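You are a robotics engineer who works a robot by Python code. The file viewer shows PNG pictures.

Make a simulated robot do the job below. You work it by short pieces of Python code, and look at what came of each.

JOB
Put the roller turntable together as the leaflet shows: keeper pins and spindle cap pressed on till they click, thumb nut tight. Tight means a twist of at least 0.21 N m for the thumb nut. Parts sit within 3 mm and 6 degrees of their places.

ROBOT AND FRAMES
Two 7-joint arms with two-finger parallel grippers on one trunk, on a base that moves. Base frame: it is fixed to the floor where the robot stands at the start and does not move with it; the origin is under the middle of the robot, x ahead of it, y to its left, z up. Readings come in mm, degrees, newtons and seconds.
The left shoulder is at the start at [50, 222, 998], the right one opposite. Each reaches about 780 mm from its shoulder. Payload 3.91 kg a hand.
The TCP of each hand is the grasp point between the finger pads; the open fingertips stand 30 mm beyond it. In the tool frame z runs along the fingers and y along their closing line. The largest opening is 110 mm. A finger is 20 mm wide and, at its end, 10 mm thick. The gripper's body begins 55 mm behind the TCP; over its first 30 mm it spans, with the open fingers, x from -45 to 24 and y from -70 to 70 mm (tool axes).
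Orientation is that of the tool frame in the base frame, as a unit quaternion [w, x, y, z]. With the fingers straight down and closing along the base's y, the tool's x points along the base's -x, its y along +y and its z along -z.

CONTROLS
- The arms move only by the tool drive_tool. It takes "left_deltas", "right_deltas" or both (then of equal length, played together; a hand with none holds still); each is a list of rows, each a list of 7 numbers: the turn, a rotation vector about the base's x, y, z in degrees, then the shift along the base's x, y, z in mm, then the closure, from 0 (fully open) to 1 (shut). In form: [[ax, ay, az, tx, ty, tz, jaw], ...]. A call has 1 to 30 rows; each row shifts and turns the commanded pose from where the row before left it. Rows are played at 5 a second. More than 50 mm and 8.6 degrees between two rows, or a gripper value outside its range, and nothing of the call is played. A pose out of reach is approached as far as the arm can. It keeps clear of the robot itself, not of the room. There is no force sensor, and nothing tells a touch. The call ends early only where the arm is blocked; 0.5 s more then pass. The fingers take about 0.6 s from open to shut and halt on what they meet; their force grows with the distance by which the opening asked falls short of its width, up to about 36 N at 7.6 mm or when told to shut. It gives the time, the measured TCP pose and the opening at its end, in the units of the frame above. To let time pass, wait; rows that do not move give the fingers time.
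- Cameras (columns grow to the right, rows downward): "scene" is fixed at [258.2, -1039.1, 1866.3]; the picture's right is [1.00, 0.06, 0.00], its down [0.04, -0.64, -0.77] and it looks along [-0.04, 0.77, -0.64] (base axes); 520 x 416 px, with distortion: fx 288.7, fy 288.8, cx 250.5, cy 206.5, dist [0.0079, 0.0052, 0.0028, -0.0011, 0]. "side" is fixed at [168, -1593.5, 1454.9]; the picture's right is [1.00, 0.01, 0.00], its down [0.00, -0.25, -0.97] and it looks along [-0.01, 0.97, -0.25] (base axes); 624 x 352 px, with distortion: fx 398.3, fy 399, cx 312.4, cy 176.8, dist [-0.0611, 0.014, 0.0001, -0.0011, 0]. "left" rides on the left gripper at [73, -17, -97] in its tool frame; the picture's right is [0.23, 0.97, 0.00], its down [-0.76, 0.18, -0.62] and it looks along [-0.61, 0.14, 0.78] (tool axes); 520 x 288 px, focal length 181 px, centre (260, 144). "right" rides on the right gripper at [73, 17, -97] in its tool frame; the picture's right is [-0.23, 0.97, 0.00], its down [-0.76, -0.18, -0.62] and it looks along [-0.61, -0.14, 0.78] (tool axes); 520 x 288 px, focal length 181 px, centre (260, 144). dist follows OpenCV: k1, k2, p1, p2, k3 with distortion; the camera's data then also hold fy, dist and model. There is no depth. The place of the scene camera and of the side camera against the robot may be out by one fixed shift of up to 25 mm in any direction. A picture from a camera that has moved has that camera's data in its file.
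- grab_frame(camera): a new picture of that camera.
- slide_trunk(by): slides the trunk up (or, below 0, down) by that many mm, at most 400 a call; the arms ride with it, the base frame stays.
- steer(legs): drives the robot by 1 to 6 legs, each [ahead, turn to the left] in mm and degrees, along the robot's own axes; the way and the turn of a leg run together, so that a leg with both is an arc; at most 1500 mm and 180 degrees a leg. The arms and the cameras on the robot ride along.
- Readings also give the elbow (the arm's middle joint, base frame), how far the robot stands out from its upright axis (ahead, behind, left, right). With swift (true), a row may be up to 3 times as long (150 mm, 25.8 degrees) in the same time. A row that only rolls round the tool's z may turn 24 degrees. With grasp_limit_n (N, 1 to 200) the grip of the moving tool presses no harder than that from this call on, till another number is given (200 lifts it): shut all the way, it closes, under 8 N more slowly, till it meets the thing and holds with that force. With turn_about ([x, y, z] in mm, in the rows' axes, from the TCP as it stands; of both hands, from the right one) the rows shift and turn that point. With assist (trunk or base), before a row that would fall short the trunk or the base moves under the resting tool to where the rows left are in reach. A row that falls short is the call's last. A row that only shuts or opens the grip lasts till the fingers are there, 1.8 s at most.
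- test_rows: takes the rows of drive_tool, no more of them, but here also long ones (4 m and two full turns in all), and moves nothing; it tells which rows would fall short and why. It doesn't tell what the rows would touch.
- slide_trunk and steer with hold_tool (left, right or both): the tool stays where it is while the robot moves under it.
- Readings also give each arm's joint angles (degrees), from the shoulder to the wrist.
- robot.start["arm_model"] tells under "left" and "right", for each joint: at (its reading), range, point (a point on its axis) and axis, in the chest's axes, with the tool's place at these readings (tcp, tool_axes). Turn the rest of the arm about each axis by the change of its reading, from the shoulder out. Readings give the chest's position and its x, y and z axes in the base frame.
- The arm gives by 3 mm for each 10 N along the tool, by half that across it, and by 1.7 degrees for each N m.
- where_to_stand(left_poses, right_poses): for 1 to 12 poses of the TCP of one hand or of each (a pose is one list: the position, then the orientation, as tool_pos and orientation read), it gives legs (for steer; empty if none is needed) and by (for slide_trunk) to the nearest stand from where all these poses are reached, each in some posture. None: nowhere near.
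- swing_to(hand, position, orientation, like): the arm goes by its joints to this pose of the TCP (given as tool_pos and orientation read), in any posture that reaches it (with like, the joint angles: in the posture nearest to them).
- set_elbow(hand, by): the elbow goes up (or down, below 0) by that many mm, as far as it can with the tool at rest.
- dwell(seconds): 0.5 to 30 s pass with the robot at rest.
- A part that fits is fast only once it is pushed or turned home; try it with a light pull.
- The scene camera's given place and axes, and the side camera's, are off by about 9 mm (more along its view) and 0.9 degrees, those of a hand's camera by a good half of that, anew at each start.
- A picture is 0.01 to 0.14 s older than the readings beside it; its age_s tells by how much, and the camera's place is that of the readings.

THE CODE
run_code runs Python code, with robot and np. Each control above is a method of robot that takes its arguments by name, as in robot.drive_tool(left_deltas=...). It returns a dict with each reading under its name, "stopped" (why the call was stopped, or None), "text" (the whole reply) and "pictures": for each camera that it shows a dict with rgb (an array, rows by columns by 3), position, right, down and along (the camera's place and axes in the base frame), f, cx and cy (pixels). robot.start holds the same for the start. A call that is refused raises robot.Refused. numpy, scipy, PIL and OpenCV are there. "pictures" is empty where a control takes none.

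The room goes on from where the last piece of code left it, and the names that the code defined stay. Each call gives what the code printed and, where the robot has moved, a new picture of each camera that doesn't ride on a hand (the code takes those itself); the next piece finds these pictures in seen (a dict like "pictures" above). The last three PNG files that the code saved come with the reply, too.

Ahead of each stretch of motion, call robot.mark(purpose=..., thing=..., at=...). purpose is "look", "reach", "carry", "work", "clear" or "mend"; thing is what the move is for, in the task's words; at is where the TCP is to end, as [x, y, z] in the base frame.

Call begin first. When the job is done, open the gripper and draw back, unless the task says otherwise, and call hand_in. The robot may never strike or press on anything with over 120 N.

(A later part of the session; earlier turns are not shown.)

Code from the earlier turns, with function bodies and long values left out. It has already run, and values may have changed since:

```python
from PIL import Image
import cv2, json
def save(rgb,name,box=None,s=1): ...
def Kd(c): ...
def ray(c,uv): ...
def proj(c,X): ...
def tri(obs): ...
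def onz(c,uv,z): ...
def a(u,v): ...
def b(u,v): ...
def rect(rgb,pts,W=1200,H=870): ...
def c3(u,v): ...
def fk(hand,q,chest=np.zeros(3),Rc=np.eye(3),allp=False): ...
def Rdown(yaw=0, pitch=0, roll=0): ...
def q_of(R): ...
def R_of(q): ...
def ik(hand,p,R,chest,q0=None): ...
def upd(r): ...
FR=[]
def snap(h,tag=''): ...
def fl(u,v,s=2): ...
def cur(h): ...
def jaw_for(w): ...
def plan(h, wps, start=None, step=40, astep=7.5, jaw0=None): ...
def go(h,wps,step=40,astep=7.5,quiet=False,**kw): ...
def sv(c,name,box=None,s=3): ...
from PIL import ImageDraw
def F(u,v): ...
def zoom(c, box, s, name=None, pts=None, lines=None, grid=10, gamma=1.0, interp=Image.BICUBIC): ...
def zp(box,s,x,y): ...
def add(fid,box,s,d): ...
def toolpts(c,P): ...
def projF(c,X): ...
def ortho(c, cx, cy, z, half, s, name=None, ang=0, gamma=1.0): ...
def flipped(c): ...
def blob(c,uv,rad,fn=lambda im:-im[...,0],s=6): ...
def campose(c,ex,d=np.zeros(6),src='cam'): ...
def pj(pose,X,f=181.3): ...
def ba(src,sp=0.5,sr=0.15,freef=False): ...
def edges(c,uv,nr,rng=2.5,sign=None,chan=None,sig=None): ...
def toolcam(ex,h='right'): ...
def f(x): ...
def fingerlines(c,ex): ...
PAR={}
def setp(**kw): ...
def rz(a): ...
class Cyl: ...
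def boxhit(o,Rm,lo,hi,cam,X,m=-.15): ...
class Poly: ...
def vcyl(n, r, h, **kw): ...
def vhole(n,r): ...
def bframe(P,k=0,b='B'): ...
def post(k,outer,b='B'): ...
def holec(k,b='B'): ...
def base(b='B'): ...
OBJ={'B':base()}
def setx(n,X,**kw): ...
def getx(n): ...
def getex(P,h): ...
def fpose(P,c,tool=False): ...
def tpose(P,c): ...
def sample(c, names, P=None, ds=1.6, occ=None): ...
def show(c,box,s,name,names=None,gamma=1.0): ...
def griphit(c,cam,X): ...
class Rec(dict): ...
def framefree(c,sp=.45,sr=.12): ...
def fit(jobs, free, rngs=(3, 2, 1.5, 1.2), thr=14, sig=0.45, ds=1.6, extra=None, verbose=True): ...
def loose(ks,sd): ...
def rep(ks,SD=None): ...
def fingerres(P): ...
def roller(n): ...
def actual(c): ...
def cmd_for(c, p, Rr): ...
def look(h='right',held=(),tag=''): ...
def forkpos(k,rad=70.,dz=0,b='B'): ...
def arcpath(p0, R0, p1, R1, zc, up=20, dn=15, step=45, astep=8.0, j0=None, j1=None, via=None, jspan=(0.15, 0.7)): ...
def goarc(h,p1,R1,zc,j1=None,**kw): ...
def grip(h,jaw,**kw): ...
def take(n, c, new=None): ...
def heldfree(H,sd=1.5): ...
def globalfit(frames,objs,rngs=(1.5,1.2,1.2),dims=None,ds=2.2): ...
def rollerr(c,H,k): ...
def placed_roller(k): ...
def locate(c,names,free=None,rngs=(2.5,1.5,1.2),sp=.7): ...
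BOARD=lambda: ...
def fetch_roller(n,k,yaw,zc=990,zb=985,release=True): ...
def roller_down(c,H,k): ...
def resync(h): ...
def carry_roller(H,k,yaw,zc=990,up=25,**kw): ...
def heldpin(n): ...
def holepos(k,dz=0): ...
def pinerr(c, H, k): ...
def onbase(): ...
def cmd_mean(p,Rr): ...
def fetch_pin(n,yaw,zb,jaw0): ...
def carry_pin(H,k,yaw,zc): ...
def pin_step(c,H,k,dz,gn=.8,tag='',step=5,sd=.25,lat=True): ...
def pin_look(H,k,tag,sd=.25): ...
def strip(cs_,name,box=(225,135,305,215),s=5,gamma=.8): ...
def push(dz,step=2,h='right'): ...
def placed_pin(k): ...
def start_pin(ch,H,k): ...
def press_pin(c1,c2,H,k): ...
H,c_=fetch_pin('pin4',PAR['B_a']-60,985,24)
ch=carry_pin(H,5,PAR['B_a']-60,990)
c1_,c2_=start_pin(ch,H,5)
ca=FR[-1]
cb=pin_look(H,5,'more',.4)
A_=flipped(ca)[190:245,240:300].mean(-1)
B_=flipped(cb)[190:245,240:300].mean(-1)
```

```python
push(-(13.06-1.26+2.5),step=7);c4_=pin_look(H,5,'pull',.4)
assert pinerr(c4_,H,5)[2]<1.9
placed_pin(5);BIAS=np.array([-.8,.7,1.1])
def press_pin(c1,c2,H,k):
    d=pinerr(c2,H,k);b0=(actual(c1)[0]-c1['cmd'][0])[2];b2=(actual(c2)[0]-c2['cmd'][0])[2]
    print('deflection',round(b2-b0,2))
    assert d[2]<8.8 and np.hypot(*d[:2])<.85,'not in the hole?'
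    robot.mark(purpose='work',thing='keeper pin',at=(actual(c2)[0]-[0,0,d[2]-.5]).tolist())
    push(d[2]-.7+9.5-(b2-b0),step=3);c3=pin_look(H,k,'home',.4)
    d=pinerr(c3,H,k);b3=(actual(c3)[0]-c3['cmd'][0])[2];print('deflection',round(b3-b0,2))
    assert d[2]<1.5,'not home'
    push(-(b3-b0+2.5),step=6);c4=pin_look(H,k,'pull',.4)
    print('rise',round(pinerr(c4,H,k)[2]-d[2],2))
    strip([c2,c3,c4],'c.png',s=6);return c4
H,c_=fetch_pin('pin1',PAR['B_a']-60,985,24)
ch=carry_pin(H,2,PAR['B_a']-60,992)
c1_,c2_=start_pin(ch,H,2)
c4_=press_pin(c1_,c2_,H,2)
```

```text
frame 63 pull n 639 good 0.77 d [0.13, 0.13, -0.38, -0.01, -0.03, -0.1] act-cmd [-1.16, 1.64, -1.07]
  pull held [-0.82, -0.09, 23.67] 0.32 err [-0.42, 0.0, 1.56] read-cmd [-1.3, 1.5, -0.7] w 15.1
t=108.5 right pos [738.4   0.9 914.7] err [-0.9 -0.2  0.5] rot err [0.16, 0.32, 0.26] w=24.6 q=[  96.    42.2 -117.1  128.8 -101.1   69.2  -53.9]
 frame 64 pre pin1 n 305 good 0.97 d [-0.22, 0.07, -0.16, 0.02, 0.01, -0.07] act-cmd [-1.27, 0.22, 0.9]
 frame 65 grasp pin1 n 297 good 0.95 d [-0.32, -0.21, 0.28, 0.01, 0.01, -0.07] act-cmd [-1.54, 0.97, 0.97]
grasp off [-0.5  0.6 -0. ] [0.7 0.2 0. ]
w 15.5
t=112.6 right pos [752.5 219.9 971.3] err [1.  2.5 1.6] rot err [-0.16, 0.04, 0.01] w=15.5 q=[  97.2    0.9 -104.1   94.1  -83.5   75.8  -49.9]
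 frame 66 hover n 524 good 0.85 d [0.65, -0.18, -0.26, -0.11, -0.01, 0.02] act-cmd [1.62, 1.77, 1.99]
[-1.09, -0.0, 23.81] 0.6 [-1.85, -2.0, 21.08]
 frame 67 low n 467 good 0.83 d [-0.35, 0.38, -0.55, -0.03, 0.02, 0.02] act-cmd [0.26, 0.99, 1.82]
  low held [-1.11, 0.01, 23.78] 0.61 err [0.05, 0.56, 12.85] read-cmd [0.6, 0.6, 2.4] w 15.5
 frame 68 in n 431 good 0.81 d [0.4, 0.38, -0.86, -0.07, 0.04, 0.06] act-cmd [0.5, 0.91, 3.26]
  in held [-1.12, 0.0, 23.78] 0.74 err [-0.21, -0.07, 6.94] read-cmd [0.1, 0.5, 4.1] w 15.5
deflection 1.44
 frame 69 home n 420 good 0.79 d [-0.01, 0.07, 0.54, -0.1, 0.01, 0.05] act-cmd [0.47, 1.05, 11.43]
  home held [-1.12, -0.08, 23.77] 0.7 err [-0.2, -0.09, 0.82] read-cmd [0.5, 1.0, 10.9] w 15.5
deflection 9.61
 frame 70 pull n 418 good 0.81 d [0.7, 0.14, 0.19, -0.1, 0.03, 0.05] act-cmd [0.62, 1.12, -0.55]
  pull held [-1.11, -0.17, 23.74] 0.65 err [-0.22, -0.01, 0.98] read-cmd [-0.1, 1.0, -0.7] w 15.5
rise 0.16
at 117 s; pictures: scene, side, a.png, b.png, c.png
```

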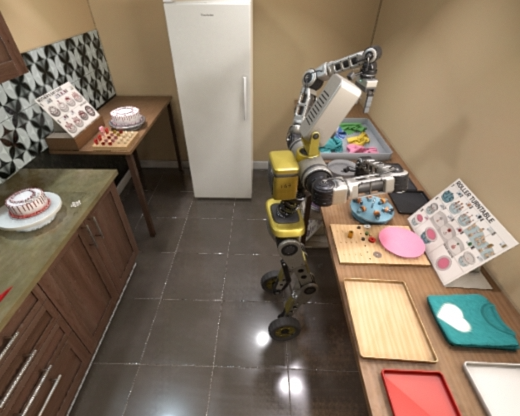

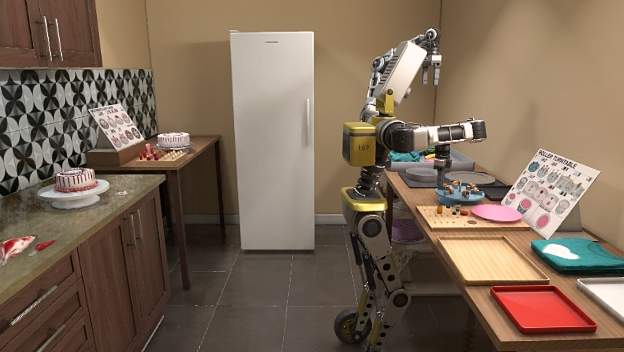

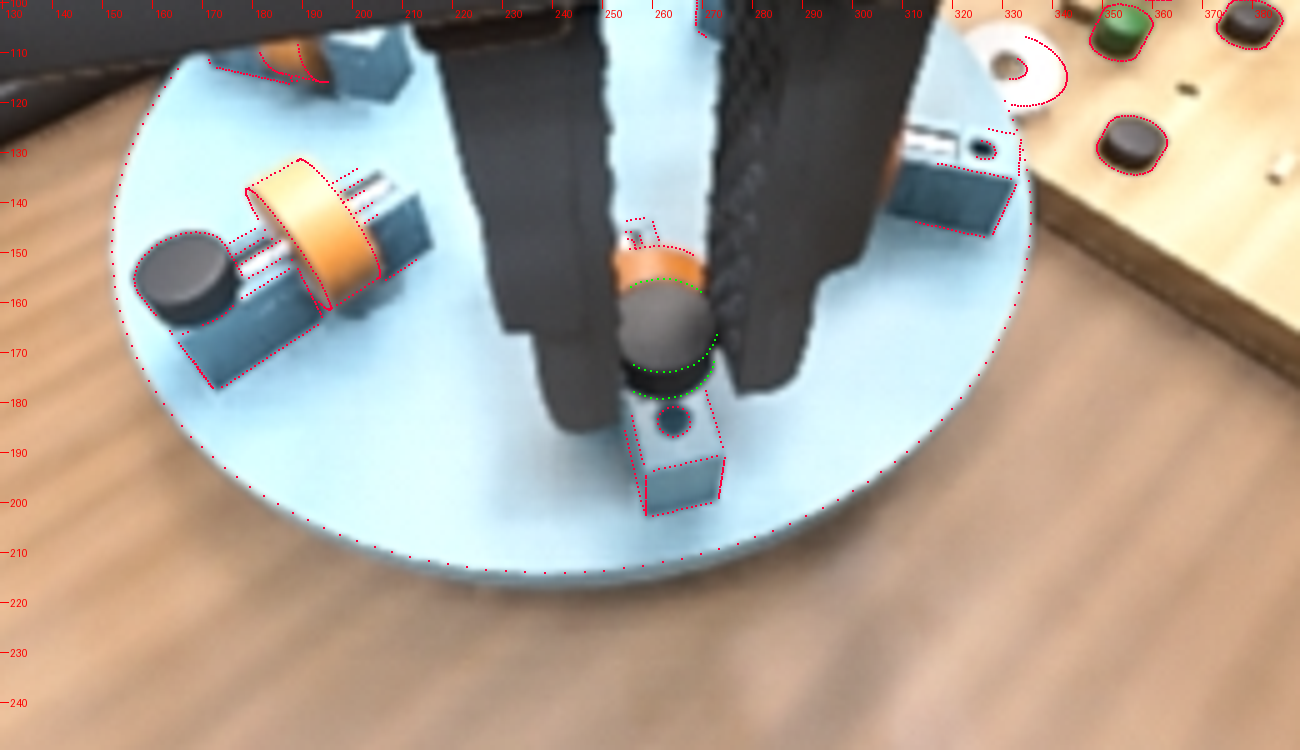

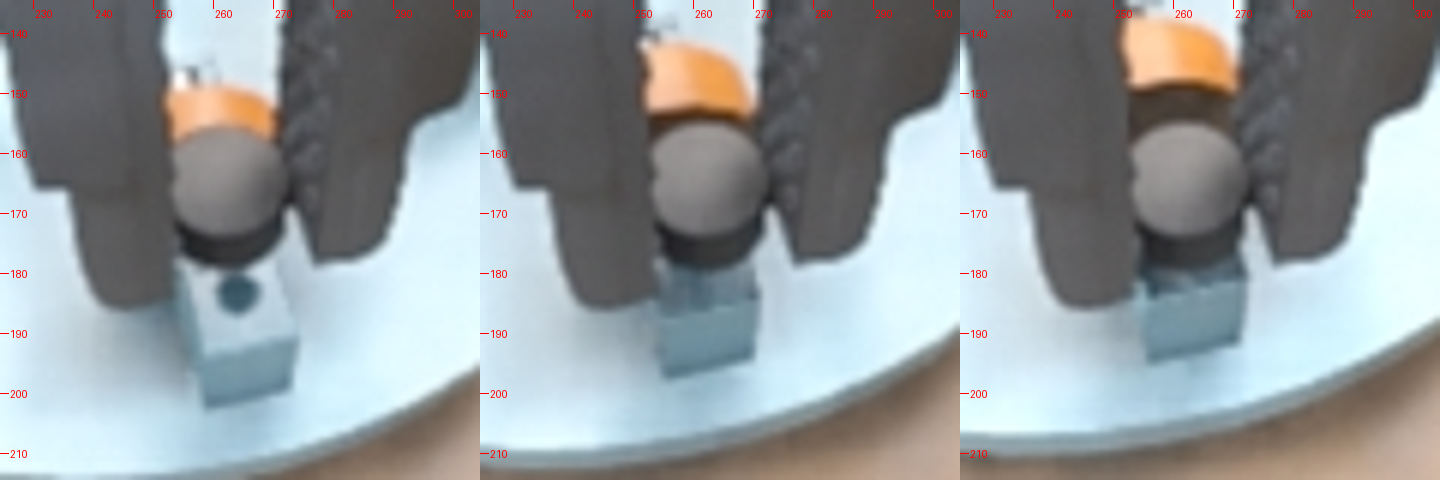

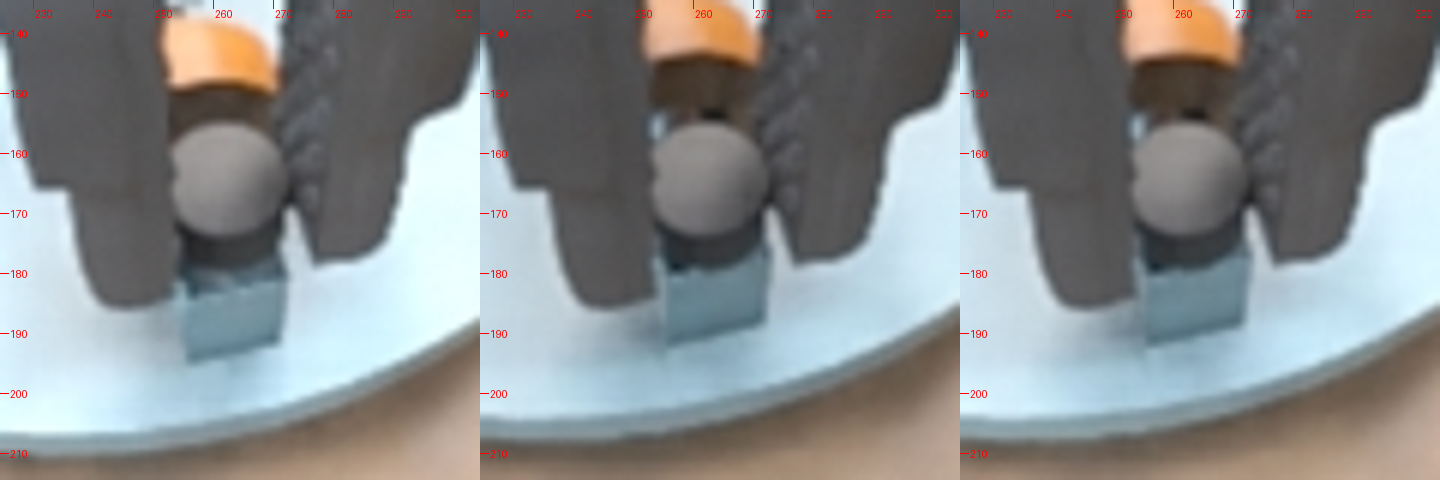

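```python
placed_pin(2);BIAS=np.array([-.6,.8,1.2])
H,c_=fetch_pin('pin0',PAR['B_a'],990,24)
ch=carry_pin(H,3,PAR['B_a'],985)
c1_,c2_=start_pin(ch,H,3)
c4_=press_pin(c1_,c2_,H,3)
```

```text
t=119.8 right pos [739.8  41.2 914. ] err [ 0.9  0.2 -0.1] rot err [-0.02, -0.16, 0.16] w=24.6 q=[  94.3   33.5 -114.3  124.7  -99.9   70.1 -109.3]
 frame 71 pre pin0 n 280 good 0.91 d [-0.52, 0.96, 0.05, 0.15, 0.02, 0.05] act-cmd [-0.6, 1.13, 1.12]
 frame 72 grasp pin0 n 280 good 0.85 d [-0.09, 0.99, 0.12, 0.14, -0.01, -0.0] act-cmd [-0.57, 0.95, 1.25]
grasp off [ 0.  -0.   0.1] [-0.  -0.1 -0.1]
w 15.4
t=123.1 right pos [753.8 122.6 970.9] err [ 2.1 -0.7  1.2] rot err [-0.02, -0.16, 0.16] w=15.4 q=[  97.9   19.  -105.6  113.   -88.2   75.2 -108.7]
 frame 73 hover n 517 good 0.86 d [-0.55, 0.33, 0.09, 0.03, 0.02, -0.02] act-cmd [0.12, 0.52, 1.39]
[0.18, 0.0, 24.17] 0.3 [-0.4, 0.62, 20.12]
 frame 74 low n 457 good 0.86 d [-0.2, 0.53, 0.2, 0.06, 0.03, 0.0] act-cmd [-0.68, 0.56, 0.87]
  low held [0.17, -0.05, 24.16] 0.22 err [0.53, -0.11, 12.49] read-cmd [-0.5, 0.0, 0.7] w 15.4
 frame 75 in n 432 good 0.83 d [0.35, 0.35, -0.43, 0.0, 0.03, -0.02] act-cmd [-0.61, 0.5, 2.82]
  in held [0.18, -0.01, 24.16] 0.3 err [0.05, 0.04, 7.45] read-cmd [-1.0, 0.1, 3.2] w 15.4
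deflection 1.95
 frame 76 home n 419 good 0.89 d [-0.07, 0.69, 0.6, 0.04, 0.03, -0.04] act-cmd [-0.64, 0.51, 10.57]
  home held [0.18, -0.04, 24.13] 0.19 err [0.02, 0.05, 0.94] read-cmd [-0.6, -0.2, 10.0] w 15.4
deflection 9.7
 frame 77 pull n 418 good 0.87 d [-0.4, 0.94, 0.03, -0.0, 0.01, 0.02] act-cmd [-0.51, 0.65, -1.34]
  pull held [0.18, -0.0, 24.1] 0.19 err [0.01, -0.01, 1.26] read-cmd [-0.1, -0.3, -1.4] w 15.4
rise 0.32
at 127 s; pictures: scene, side, a.png, b.png, c.png
```

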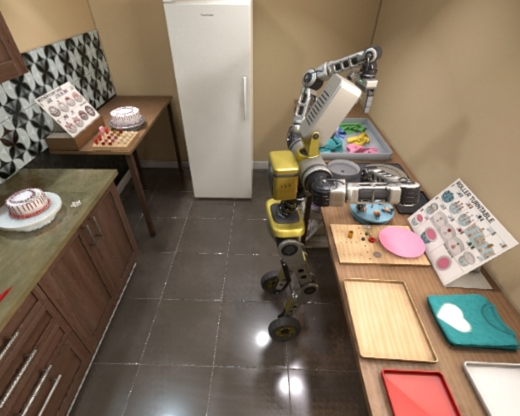

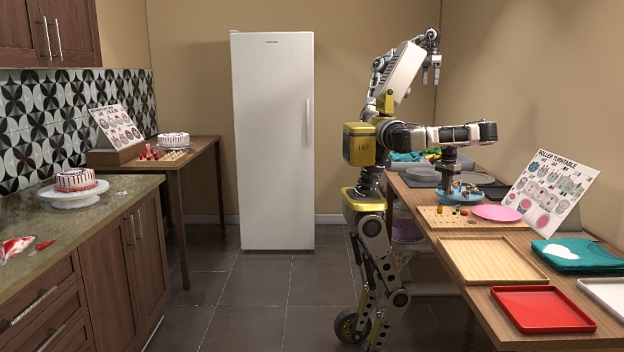

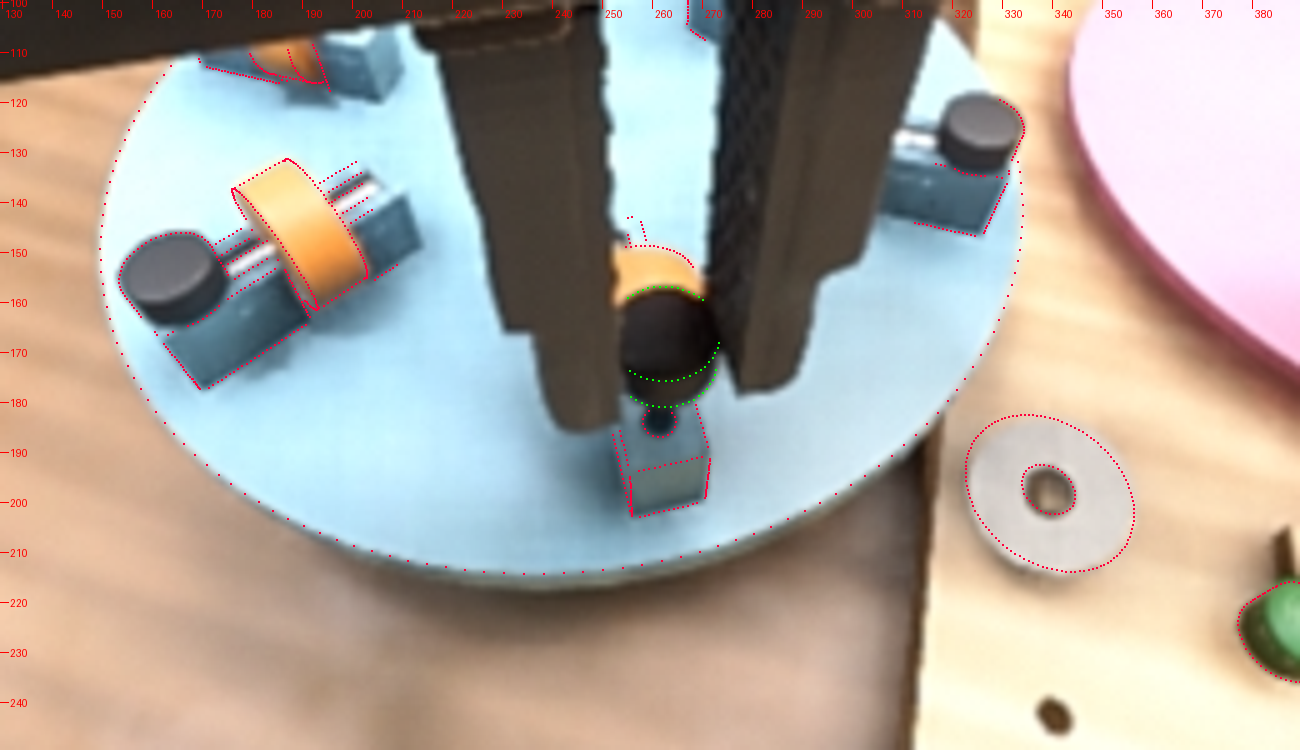

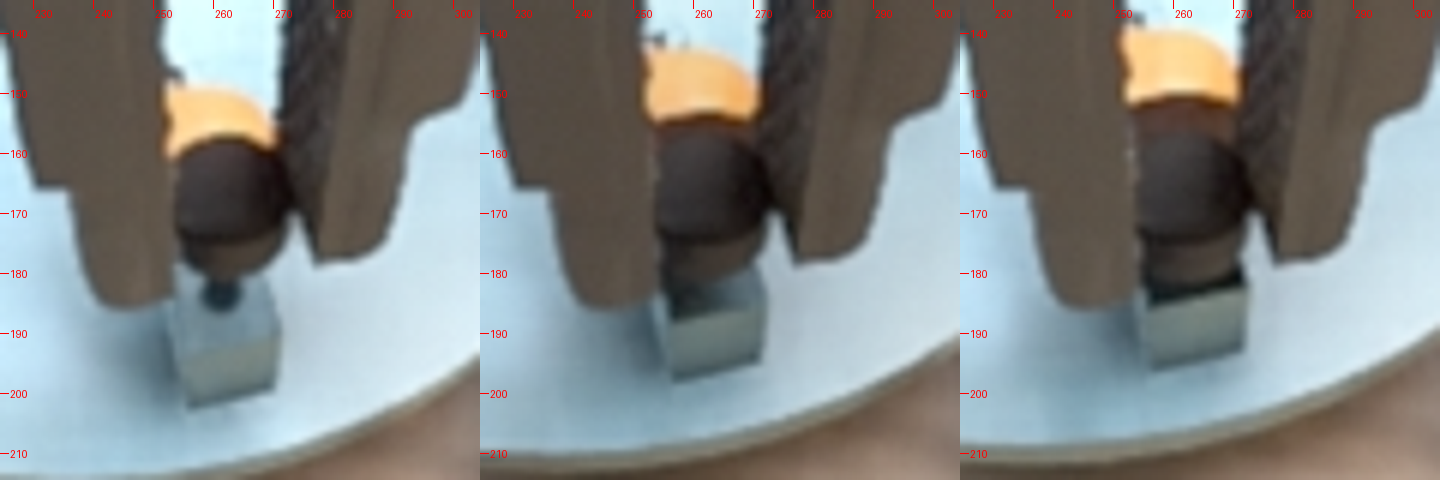

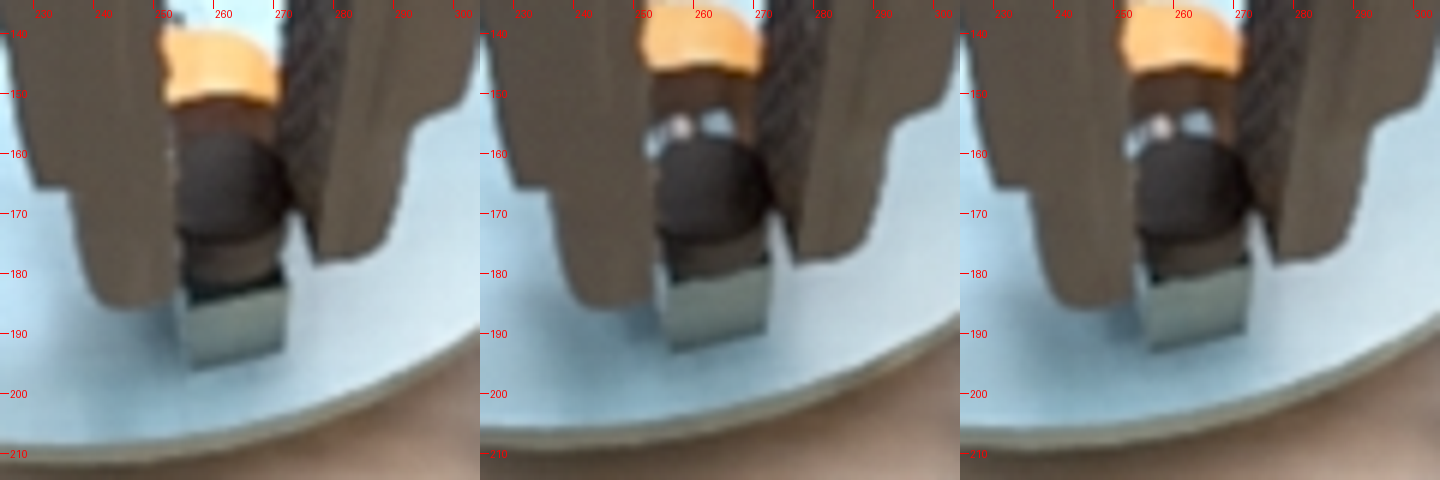

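```python
placed_pin(3);BIAS=np.array([-.7,.7,1.1])
H,c_=fetch_pin('pin2',PAR['B_a'],980,24)
ch=carry_pin(H,0,PAR['B_a'],1014)
c1_,c2_=start_pin(ch,H,0)
c4_=press_pin(c1_,c2_,H,0)
```

```text
t=129.4 right pos [741.1 -39.  915.6] err [ 1.8 -0.1  1.4] rot err [-0.18, 0.04, 0.05] w=24.3 q=[  94.6   51.5 -117.2  131.3 -103.9   70.7 -119.9]
 frame 78 pre pin2 n 204 good 0.89 d [-0.14, 0.83, -0.82, -0.02, -0.06, -0.1] act-cmd [0.91, 1.16, 0.23]
 frame 79 grasp pin2 n 203 good 0.86 d [-0.1, 0.18, -0.79, -0.05, -0.14, -0.02] act-cmd [1.13, 1.39, -0.22]
grasp off [ 0.9  0.4 -0.8] [-0.9 -0.1  0.8]
w 15.6
t=134.0 right pos [914.4 217.  970.7] err [-0.8  0.3  1.8] rot err [-0.18, 0.04, 0.05] w=15.6 q=[  92.6   -4.9 -104.3   53.   -79.2   80.3 -144.8]
 frame 80 hover n 635 good 0.75 d [0.71, 0.22, -0.04, -0.03, -0.04, -0.08] act-cmd [-0.5, 2.0, 2.36]
[0.8, 0.15, 23.16] -0.2 [0.88, 1.06, 21.3]
 frame 81 low n 618 good 0.75 d [0.48, -0.12, 0.05, -0.04, -0.02, -0.06] act-cmd [-0.02, 1.79, 1.7]
  low held [0.77, 0.11, 23.15] -0.28 err [0.67, -0.04, 12.36] read-cmd [-0.5, 1.9, 1.6] w 15.6
 frame 82 in n 613 good 0.76 d [-0.23, -0.18, 0.34, -0.02, 0.02, -0.14] act-cmd [-0.23, 1.83, 3.42]
  in held [0.8, 0.12, 23.18] -0.03 err [0.0, 0.22, 7.18] read-cmd [-0.0, 2.0, 3.1] w 15.6
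deflection 1.71
 frame 83 home n 592 good 0.72 d [0.4, 0.21, -0.01, -0.01, -0.01, -0.06] act-cmd [-0.54, 1.63, 11.77]
  home held [0.85, 0.06, 23.2] -0.08 err [-0.26, 0.12, 1.24] read-cmd [-0.9, 1.4, 11.8] w 15.6
deflection 10.07
 frame 84 pull n 595 good 0.7 d [0.49, 0.11, -0.02, -0.0, 0.02, -0.03] act-cmd [-0.25, 1.9, -0.59]
  pull held [0.91, 0.05, 23.22] -0.11 err [-0.25, 0.17, 1.44] read-cmd [-0.7, 1.8, -0.6] w 15.6
rise 0.2
at 138 s; pictures: scene, side, a.png, b.png, c.png
```

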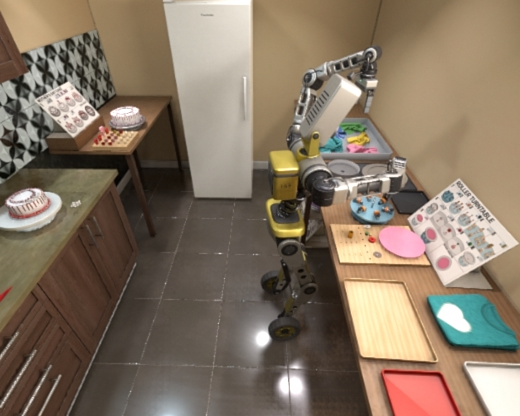

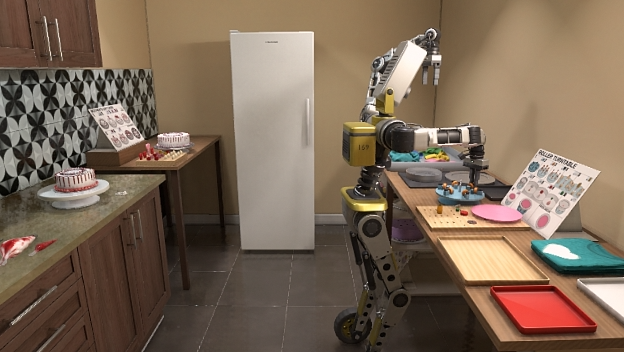

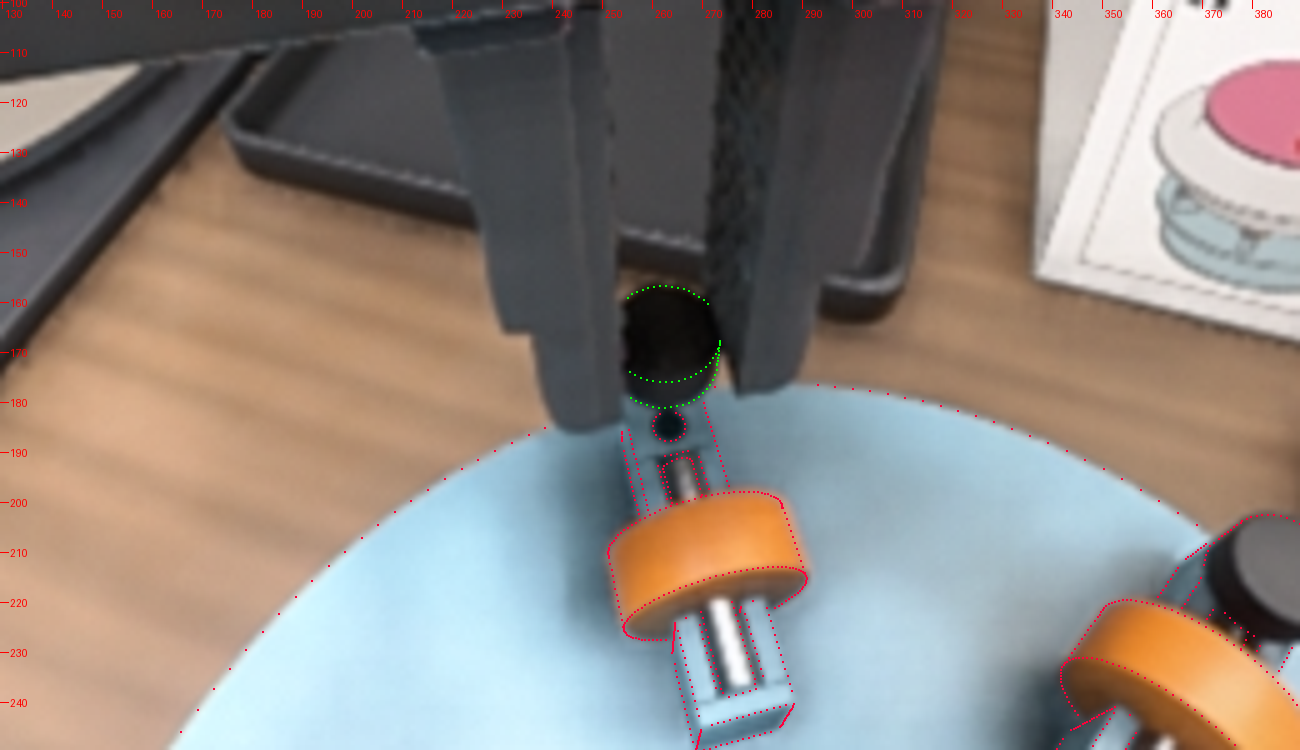

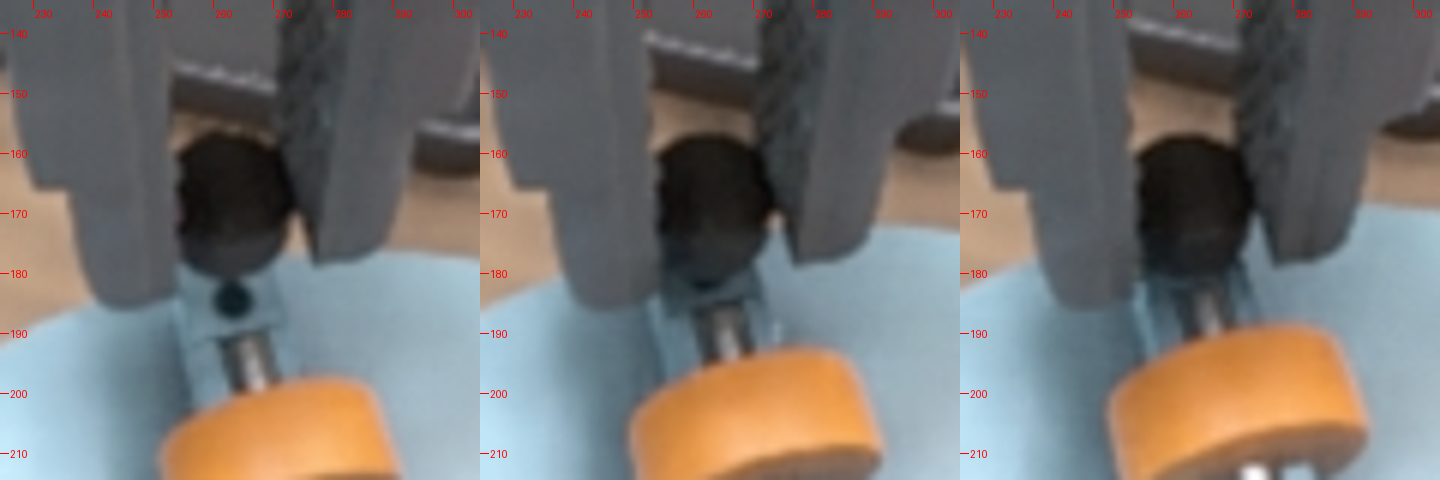

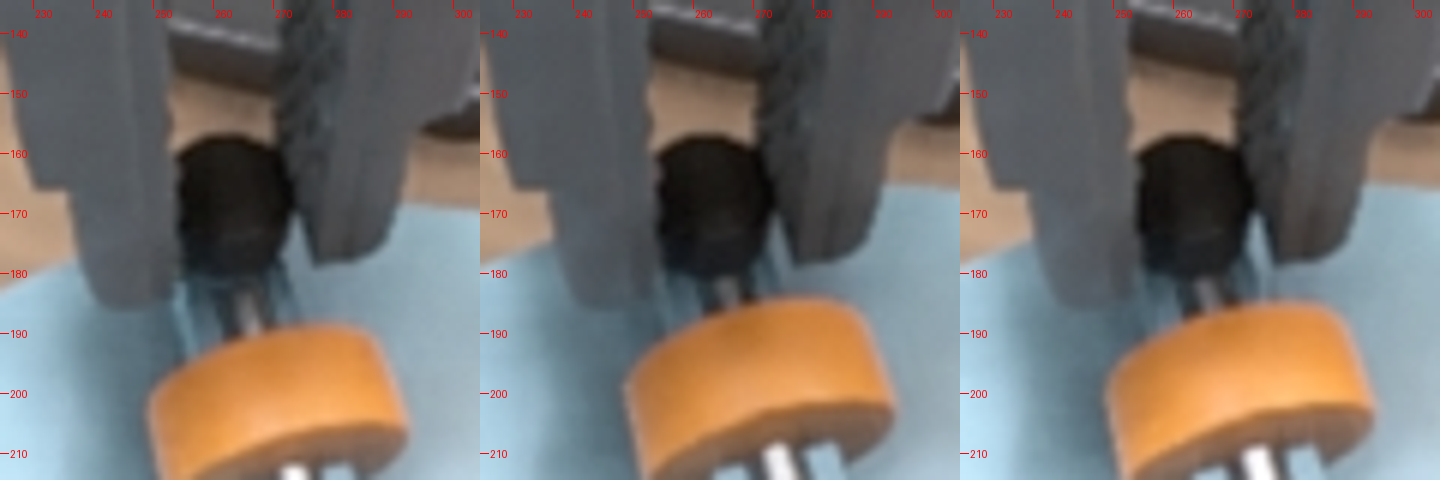

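```python
placed_pin(0)
fs=[c for c in FR if c.get('hand')=='right' and 'objs' in c and c['id']>=40 and c['tag'] in('hover','low','home')]
free={f'K{k}_dz':(.5,2) for k in range(6)}
free.update(loose(['B_x','B_y','B_z','B_a'],1))
for c in fs: free.update(framefree(c))
SD=fit([(c,[n for n in c['objs'] if n[0] in 'BKR']) for c in fs],free,rngs=(1.5,1.2),ds=2)
rep([f'K{k}_dz' for k in range(6)]+['B_x','B_y','B_z','B_a'],SD)
def tiles(items,name,n=5,s=5,half=30,gamma=1.0,overlay=None):
    ims=[]
    for c,X in items:
        u,v=pj(fpose(PAR,c),X)[0];box=(int(u)-half,int(v)-half,int(u)+half,int(v)+half)
        im=show(c,box,s,None,names=overlay,gamma=gamma) if overlay else zoom(c,box,s,gamma=gamma,grid=0)
        ImageDraw.Draw(im).text((4,im.height-14),str(c['id']),fill=(0,0,255));ims.append(im)
    W=Image.new('RGB',(n*ims[0].width,-(-len(ims)//n)*ims[0].height))
    for i,im in enumerate(ims): W.paste(im,((i%n)*im.width,(i//n)*im.height))
    W.save(name)
def seeing(n,minpts=50):
    out=[]
    for c in FR:
        if c.get('hand')=='right' and 'objs' in c and n in c['objs']:
            m=sum(len(e['uv']) for e in sample(c,[n]))
            if m>=minpts: out.append(c)
    return out
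fw_=seeing('ww',55);fs_=seeing('sw',45);print([c['id'] for c in fw_],[c['id'] for c in fs_])
tiles([(c,getx('ww')) for c in fw_[:20]],'a.png',gamma=1.5);tiles([(c,getx('sw')) for c in fs_[:15]],'b.png',gamma=1.5)
```

```text
n 7191 med 0.2
K0_dz=0.50±2.00 K1_dz=0.94±0.15 K2_dz=0.89±0.17 K3_dz=0.50±2.00 K4_dz=0.84±0.14 K5_dz=0.58±0.20 B_x=832.31±0.11 B_y=170.44±0.11 B_z=918.95±0.12 B_a=29.78±0.03
[1, 4, 8, 9, 10, 15, 16, 17, 18, 26, 27, 28, 29, 35, 36, 58, 59, 60, 61, 62, 63, 64, 65, 71, 72, 73, 74, 75, 76, 77] [1, 4, 9, 13, 14, 15, 16, 17, 18, 19, 20, 24, 25, 27, 28, 29, 30, 31, 49, 50, 58, 59, 60, 61, 62, 63, 71, 72, 78, 79]
at 138 s; pictures: a.png, b.png
```

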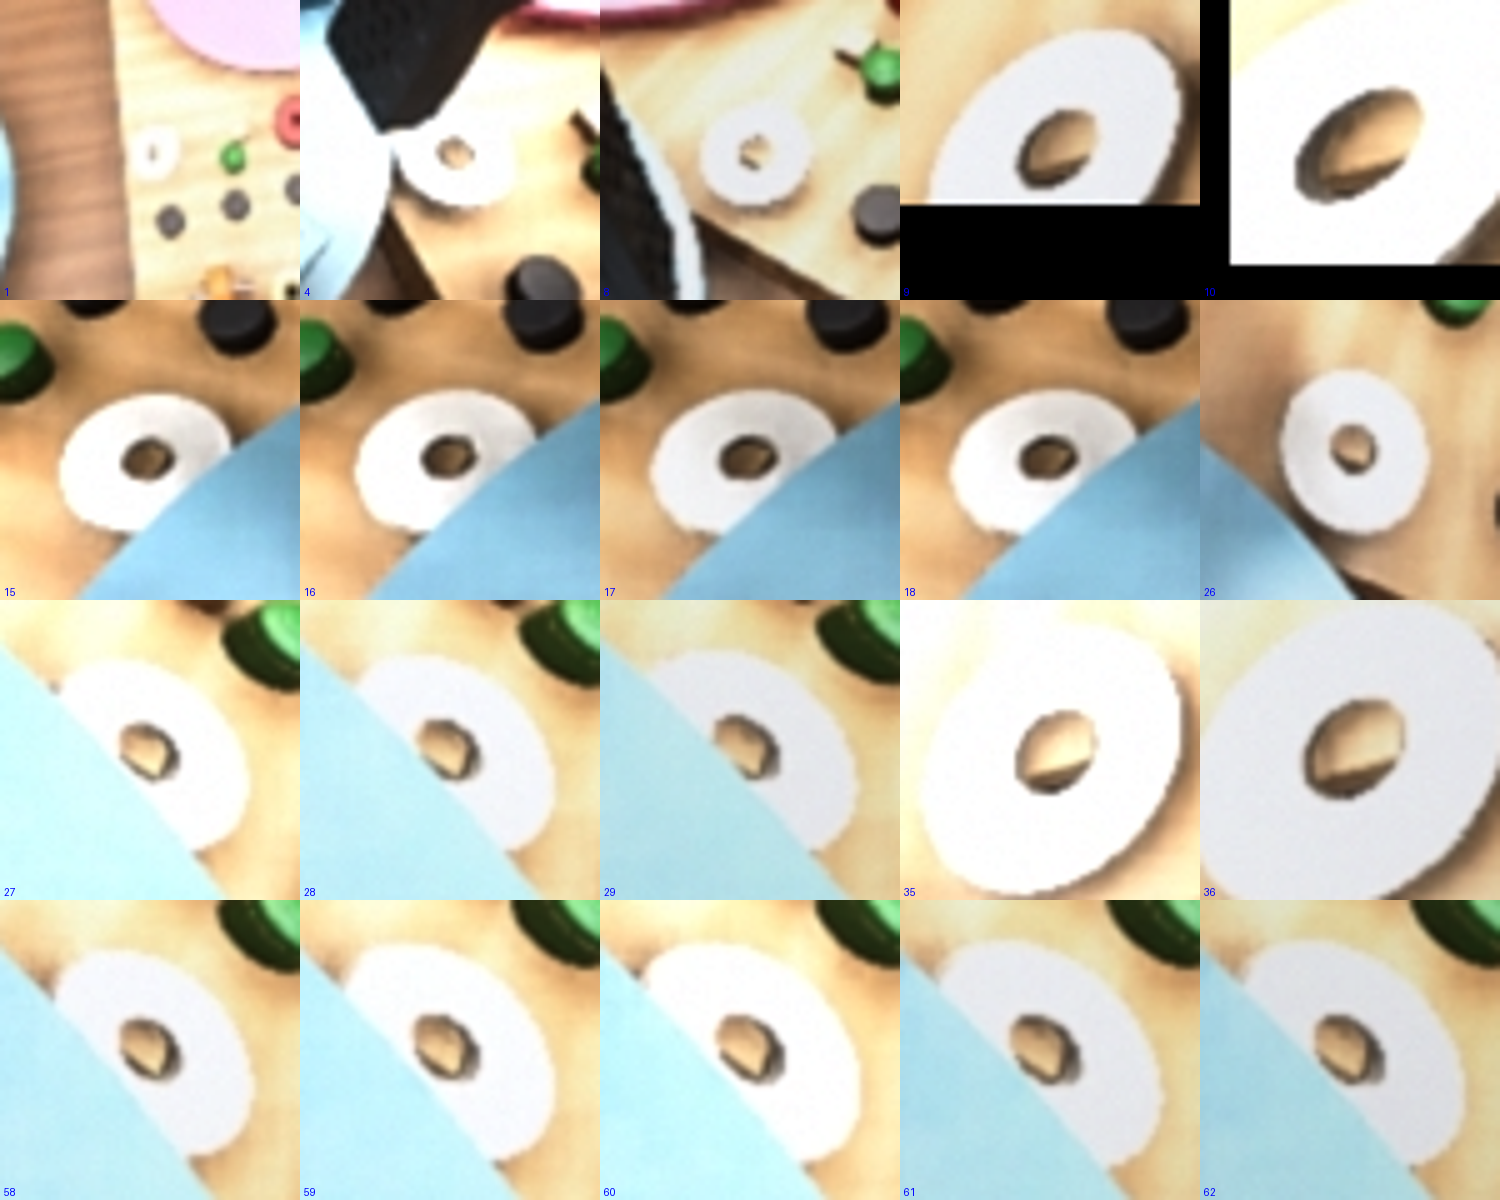

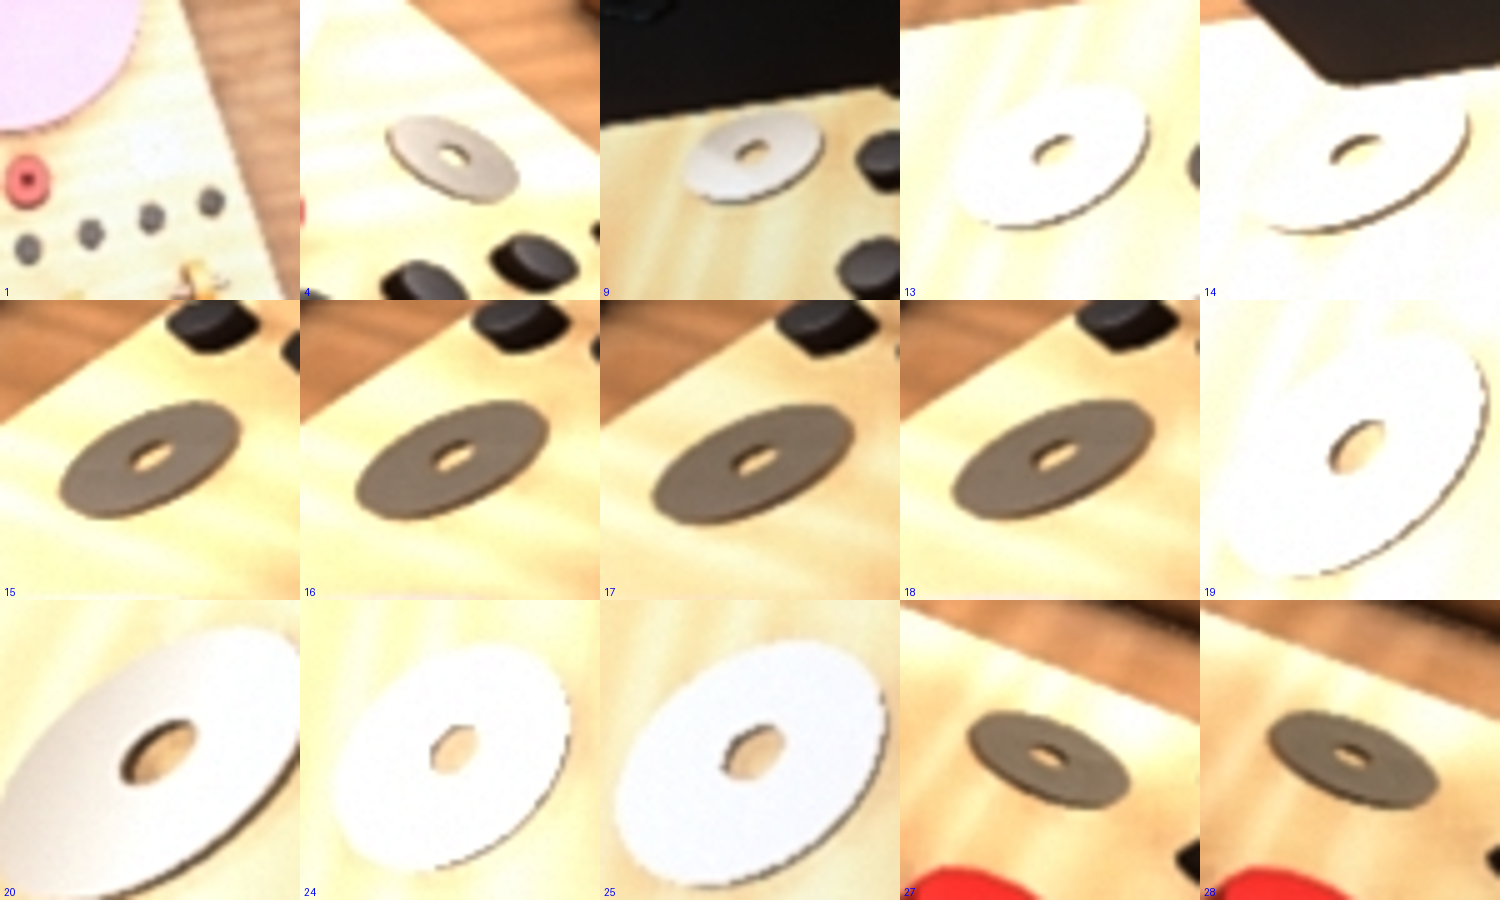

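```python
ca=FR[83]
robot.mark(purpose='work',thing='keeper pin',at=actual(ca)[0].tolist())
push(2.5+15,step=5);cb=pin_look(H,0,'hard',.5)
A_=flipped(ca)[190:245,240:300].mean(-1);B_=flipped(cb)[190:245,240:300].mean(-1)
print(cv2.phaseCorrelate(A_,B_,cv2.createHanningWindow(A_.shape[::-1],cv2.CV_64F)))
strip([ca,cb],'a.png',s=8,gamma=.6)
OBJ['ww']=[vcyl('ww','ww_r','ww_h',sil=True),vhole('ww','ww_i')];OBJ['sw']=[vcyl('sw','sw_r','sw_h',sil=True),vhole('sw','sw_i')]
OBJ['ww'][0].chan=(0,0,1)
fw2=[FR[i] for i in(8,9,15,17,26,27,29,35,36,58,64,65,71,72,73,75)];fs2=[FR[i] for i in(4,9,14,15,17,20,25,27,29,49,50,58,71,78,79)]
SD=fit([(c,['ww']) for c in fw2]+[(c,['sw']) for c in fs2],{**loose(['ww_x','ww_y','ww_z','ww_r','ww_i','sw_x','sw_y','sw_z','sw_r','sw_i'],2),'ww_h':(2,1),'sw_h':(2,1)},rngs=(3,2,1.5,1.2,1),ds=1.2)
rep(list(SD),SD)
tiles([(c,getx('ww')) for c in fw2[:15]],'b.png',gamma=1.5,overlay=['ww']);tiles([(c,getx('sw')) for c in fs2[:15]],'c.png',gamma=1.5,overlay=['sw'])
```

```text
frame 85 hard n 582 good 0.73 d [-0.64, 0.34, -0.0, -0.01, -0.01, -0.05] act-cmd [-0.34, 1.89, 14.01]
  hard held [0.91, 0.0, 23.22] 0.0 err [-0.0, 0.06, -1.33] read-cmd [0.3, 1.5, 14.0] w 15.7
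((0.4302490036023947, -0.768485567967435), 1.018107474967109)
n 2535 med 0.27
ww_x=779.46±0.05 ww_y=45.99±0.05 ww_z=877.80±0.10 ww_r=15.84±0.05 ww_i=5.05±0.05 sw_x=778.88±0.04 sw_y=-133.47±0.05 sw_z=869.17±0.07 sw_r=17.94±0.04 sw_i=4.21±0.05 ww_h=3.85±0.21 sw_h=0.52±0.12
at 139 s; pictures: scene, side, a.png, b.png, c.png
```

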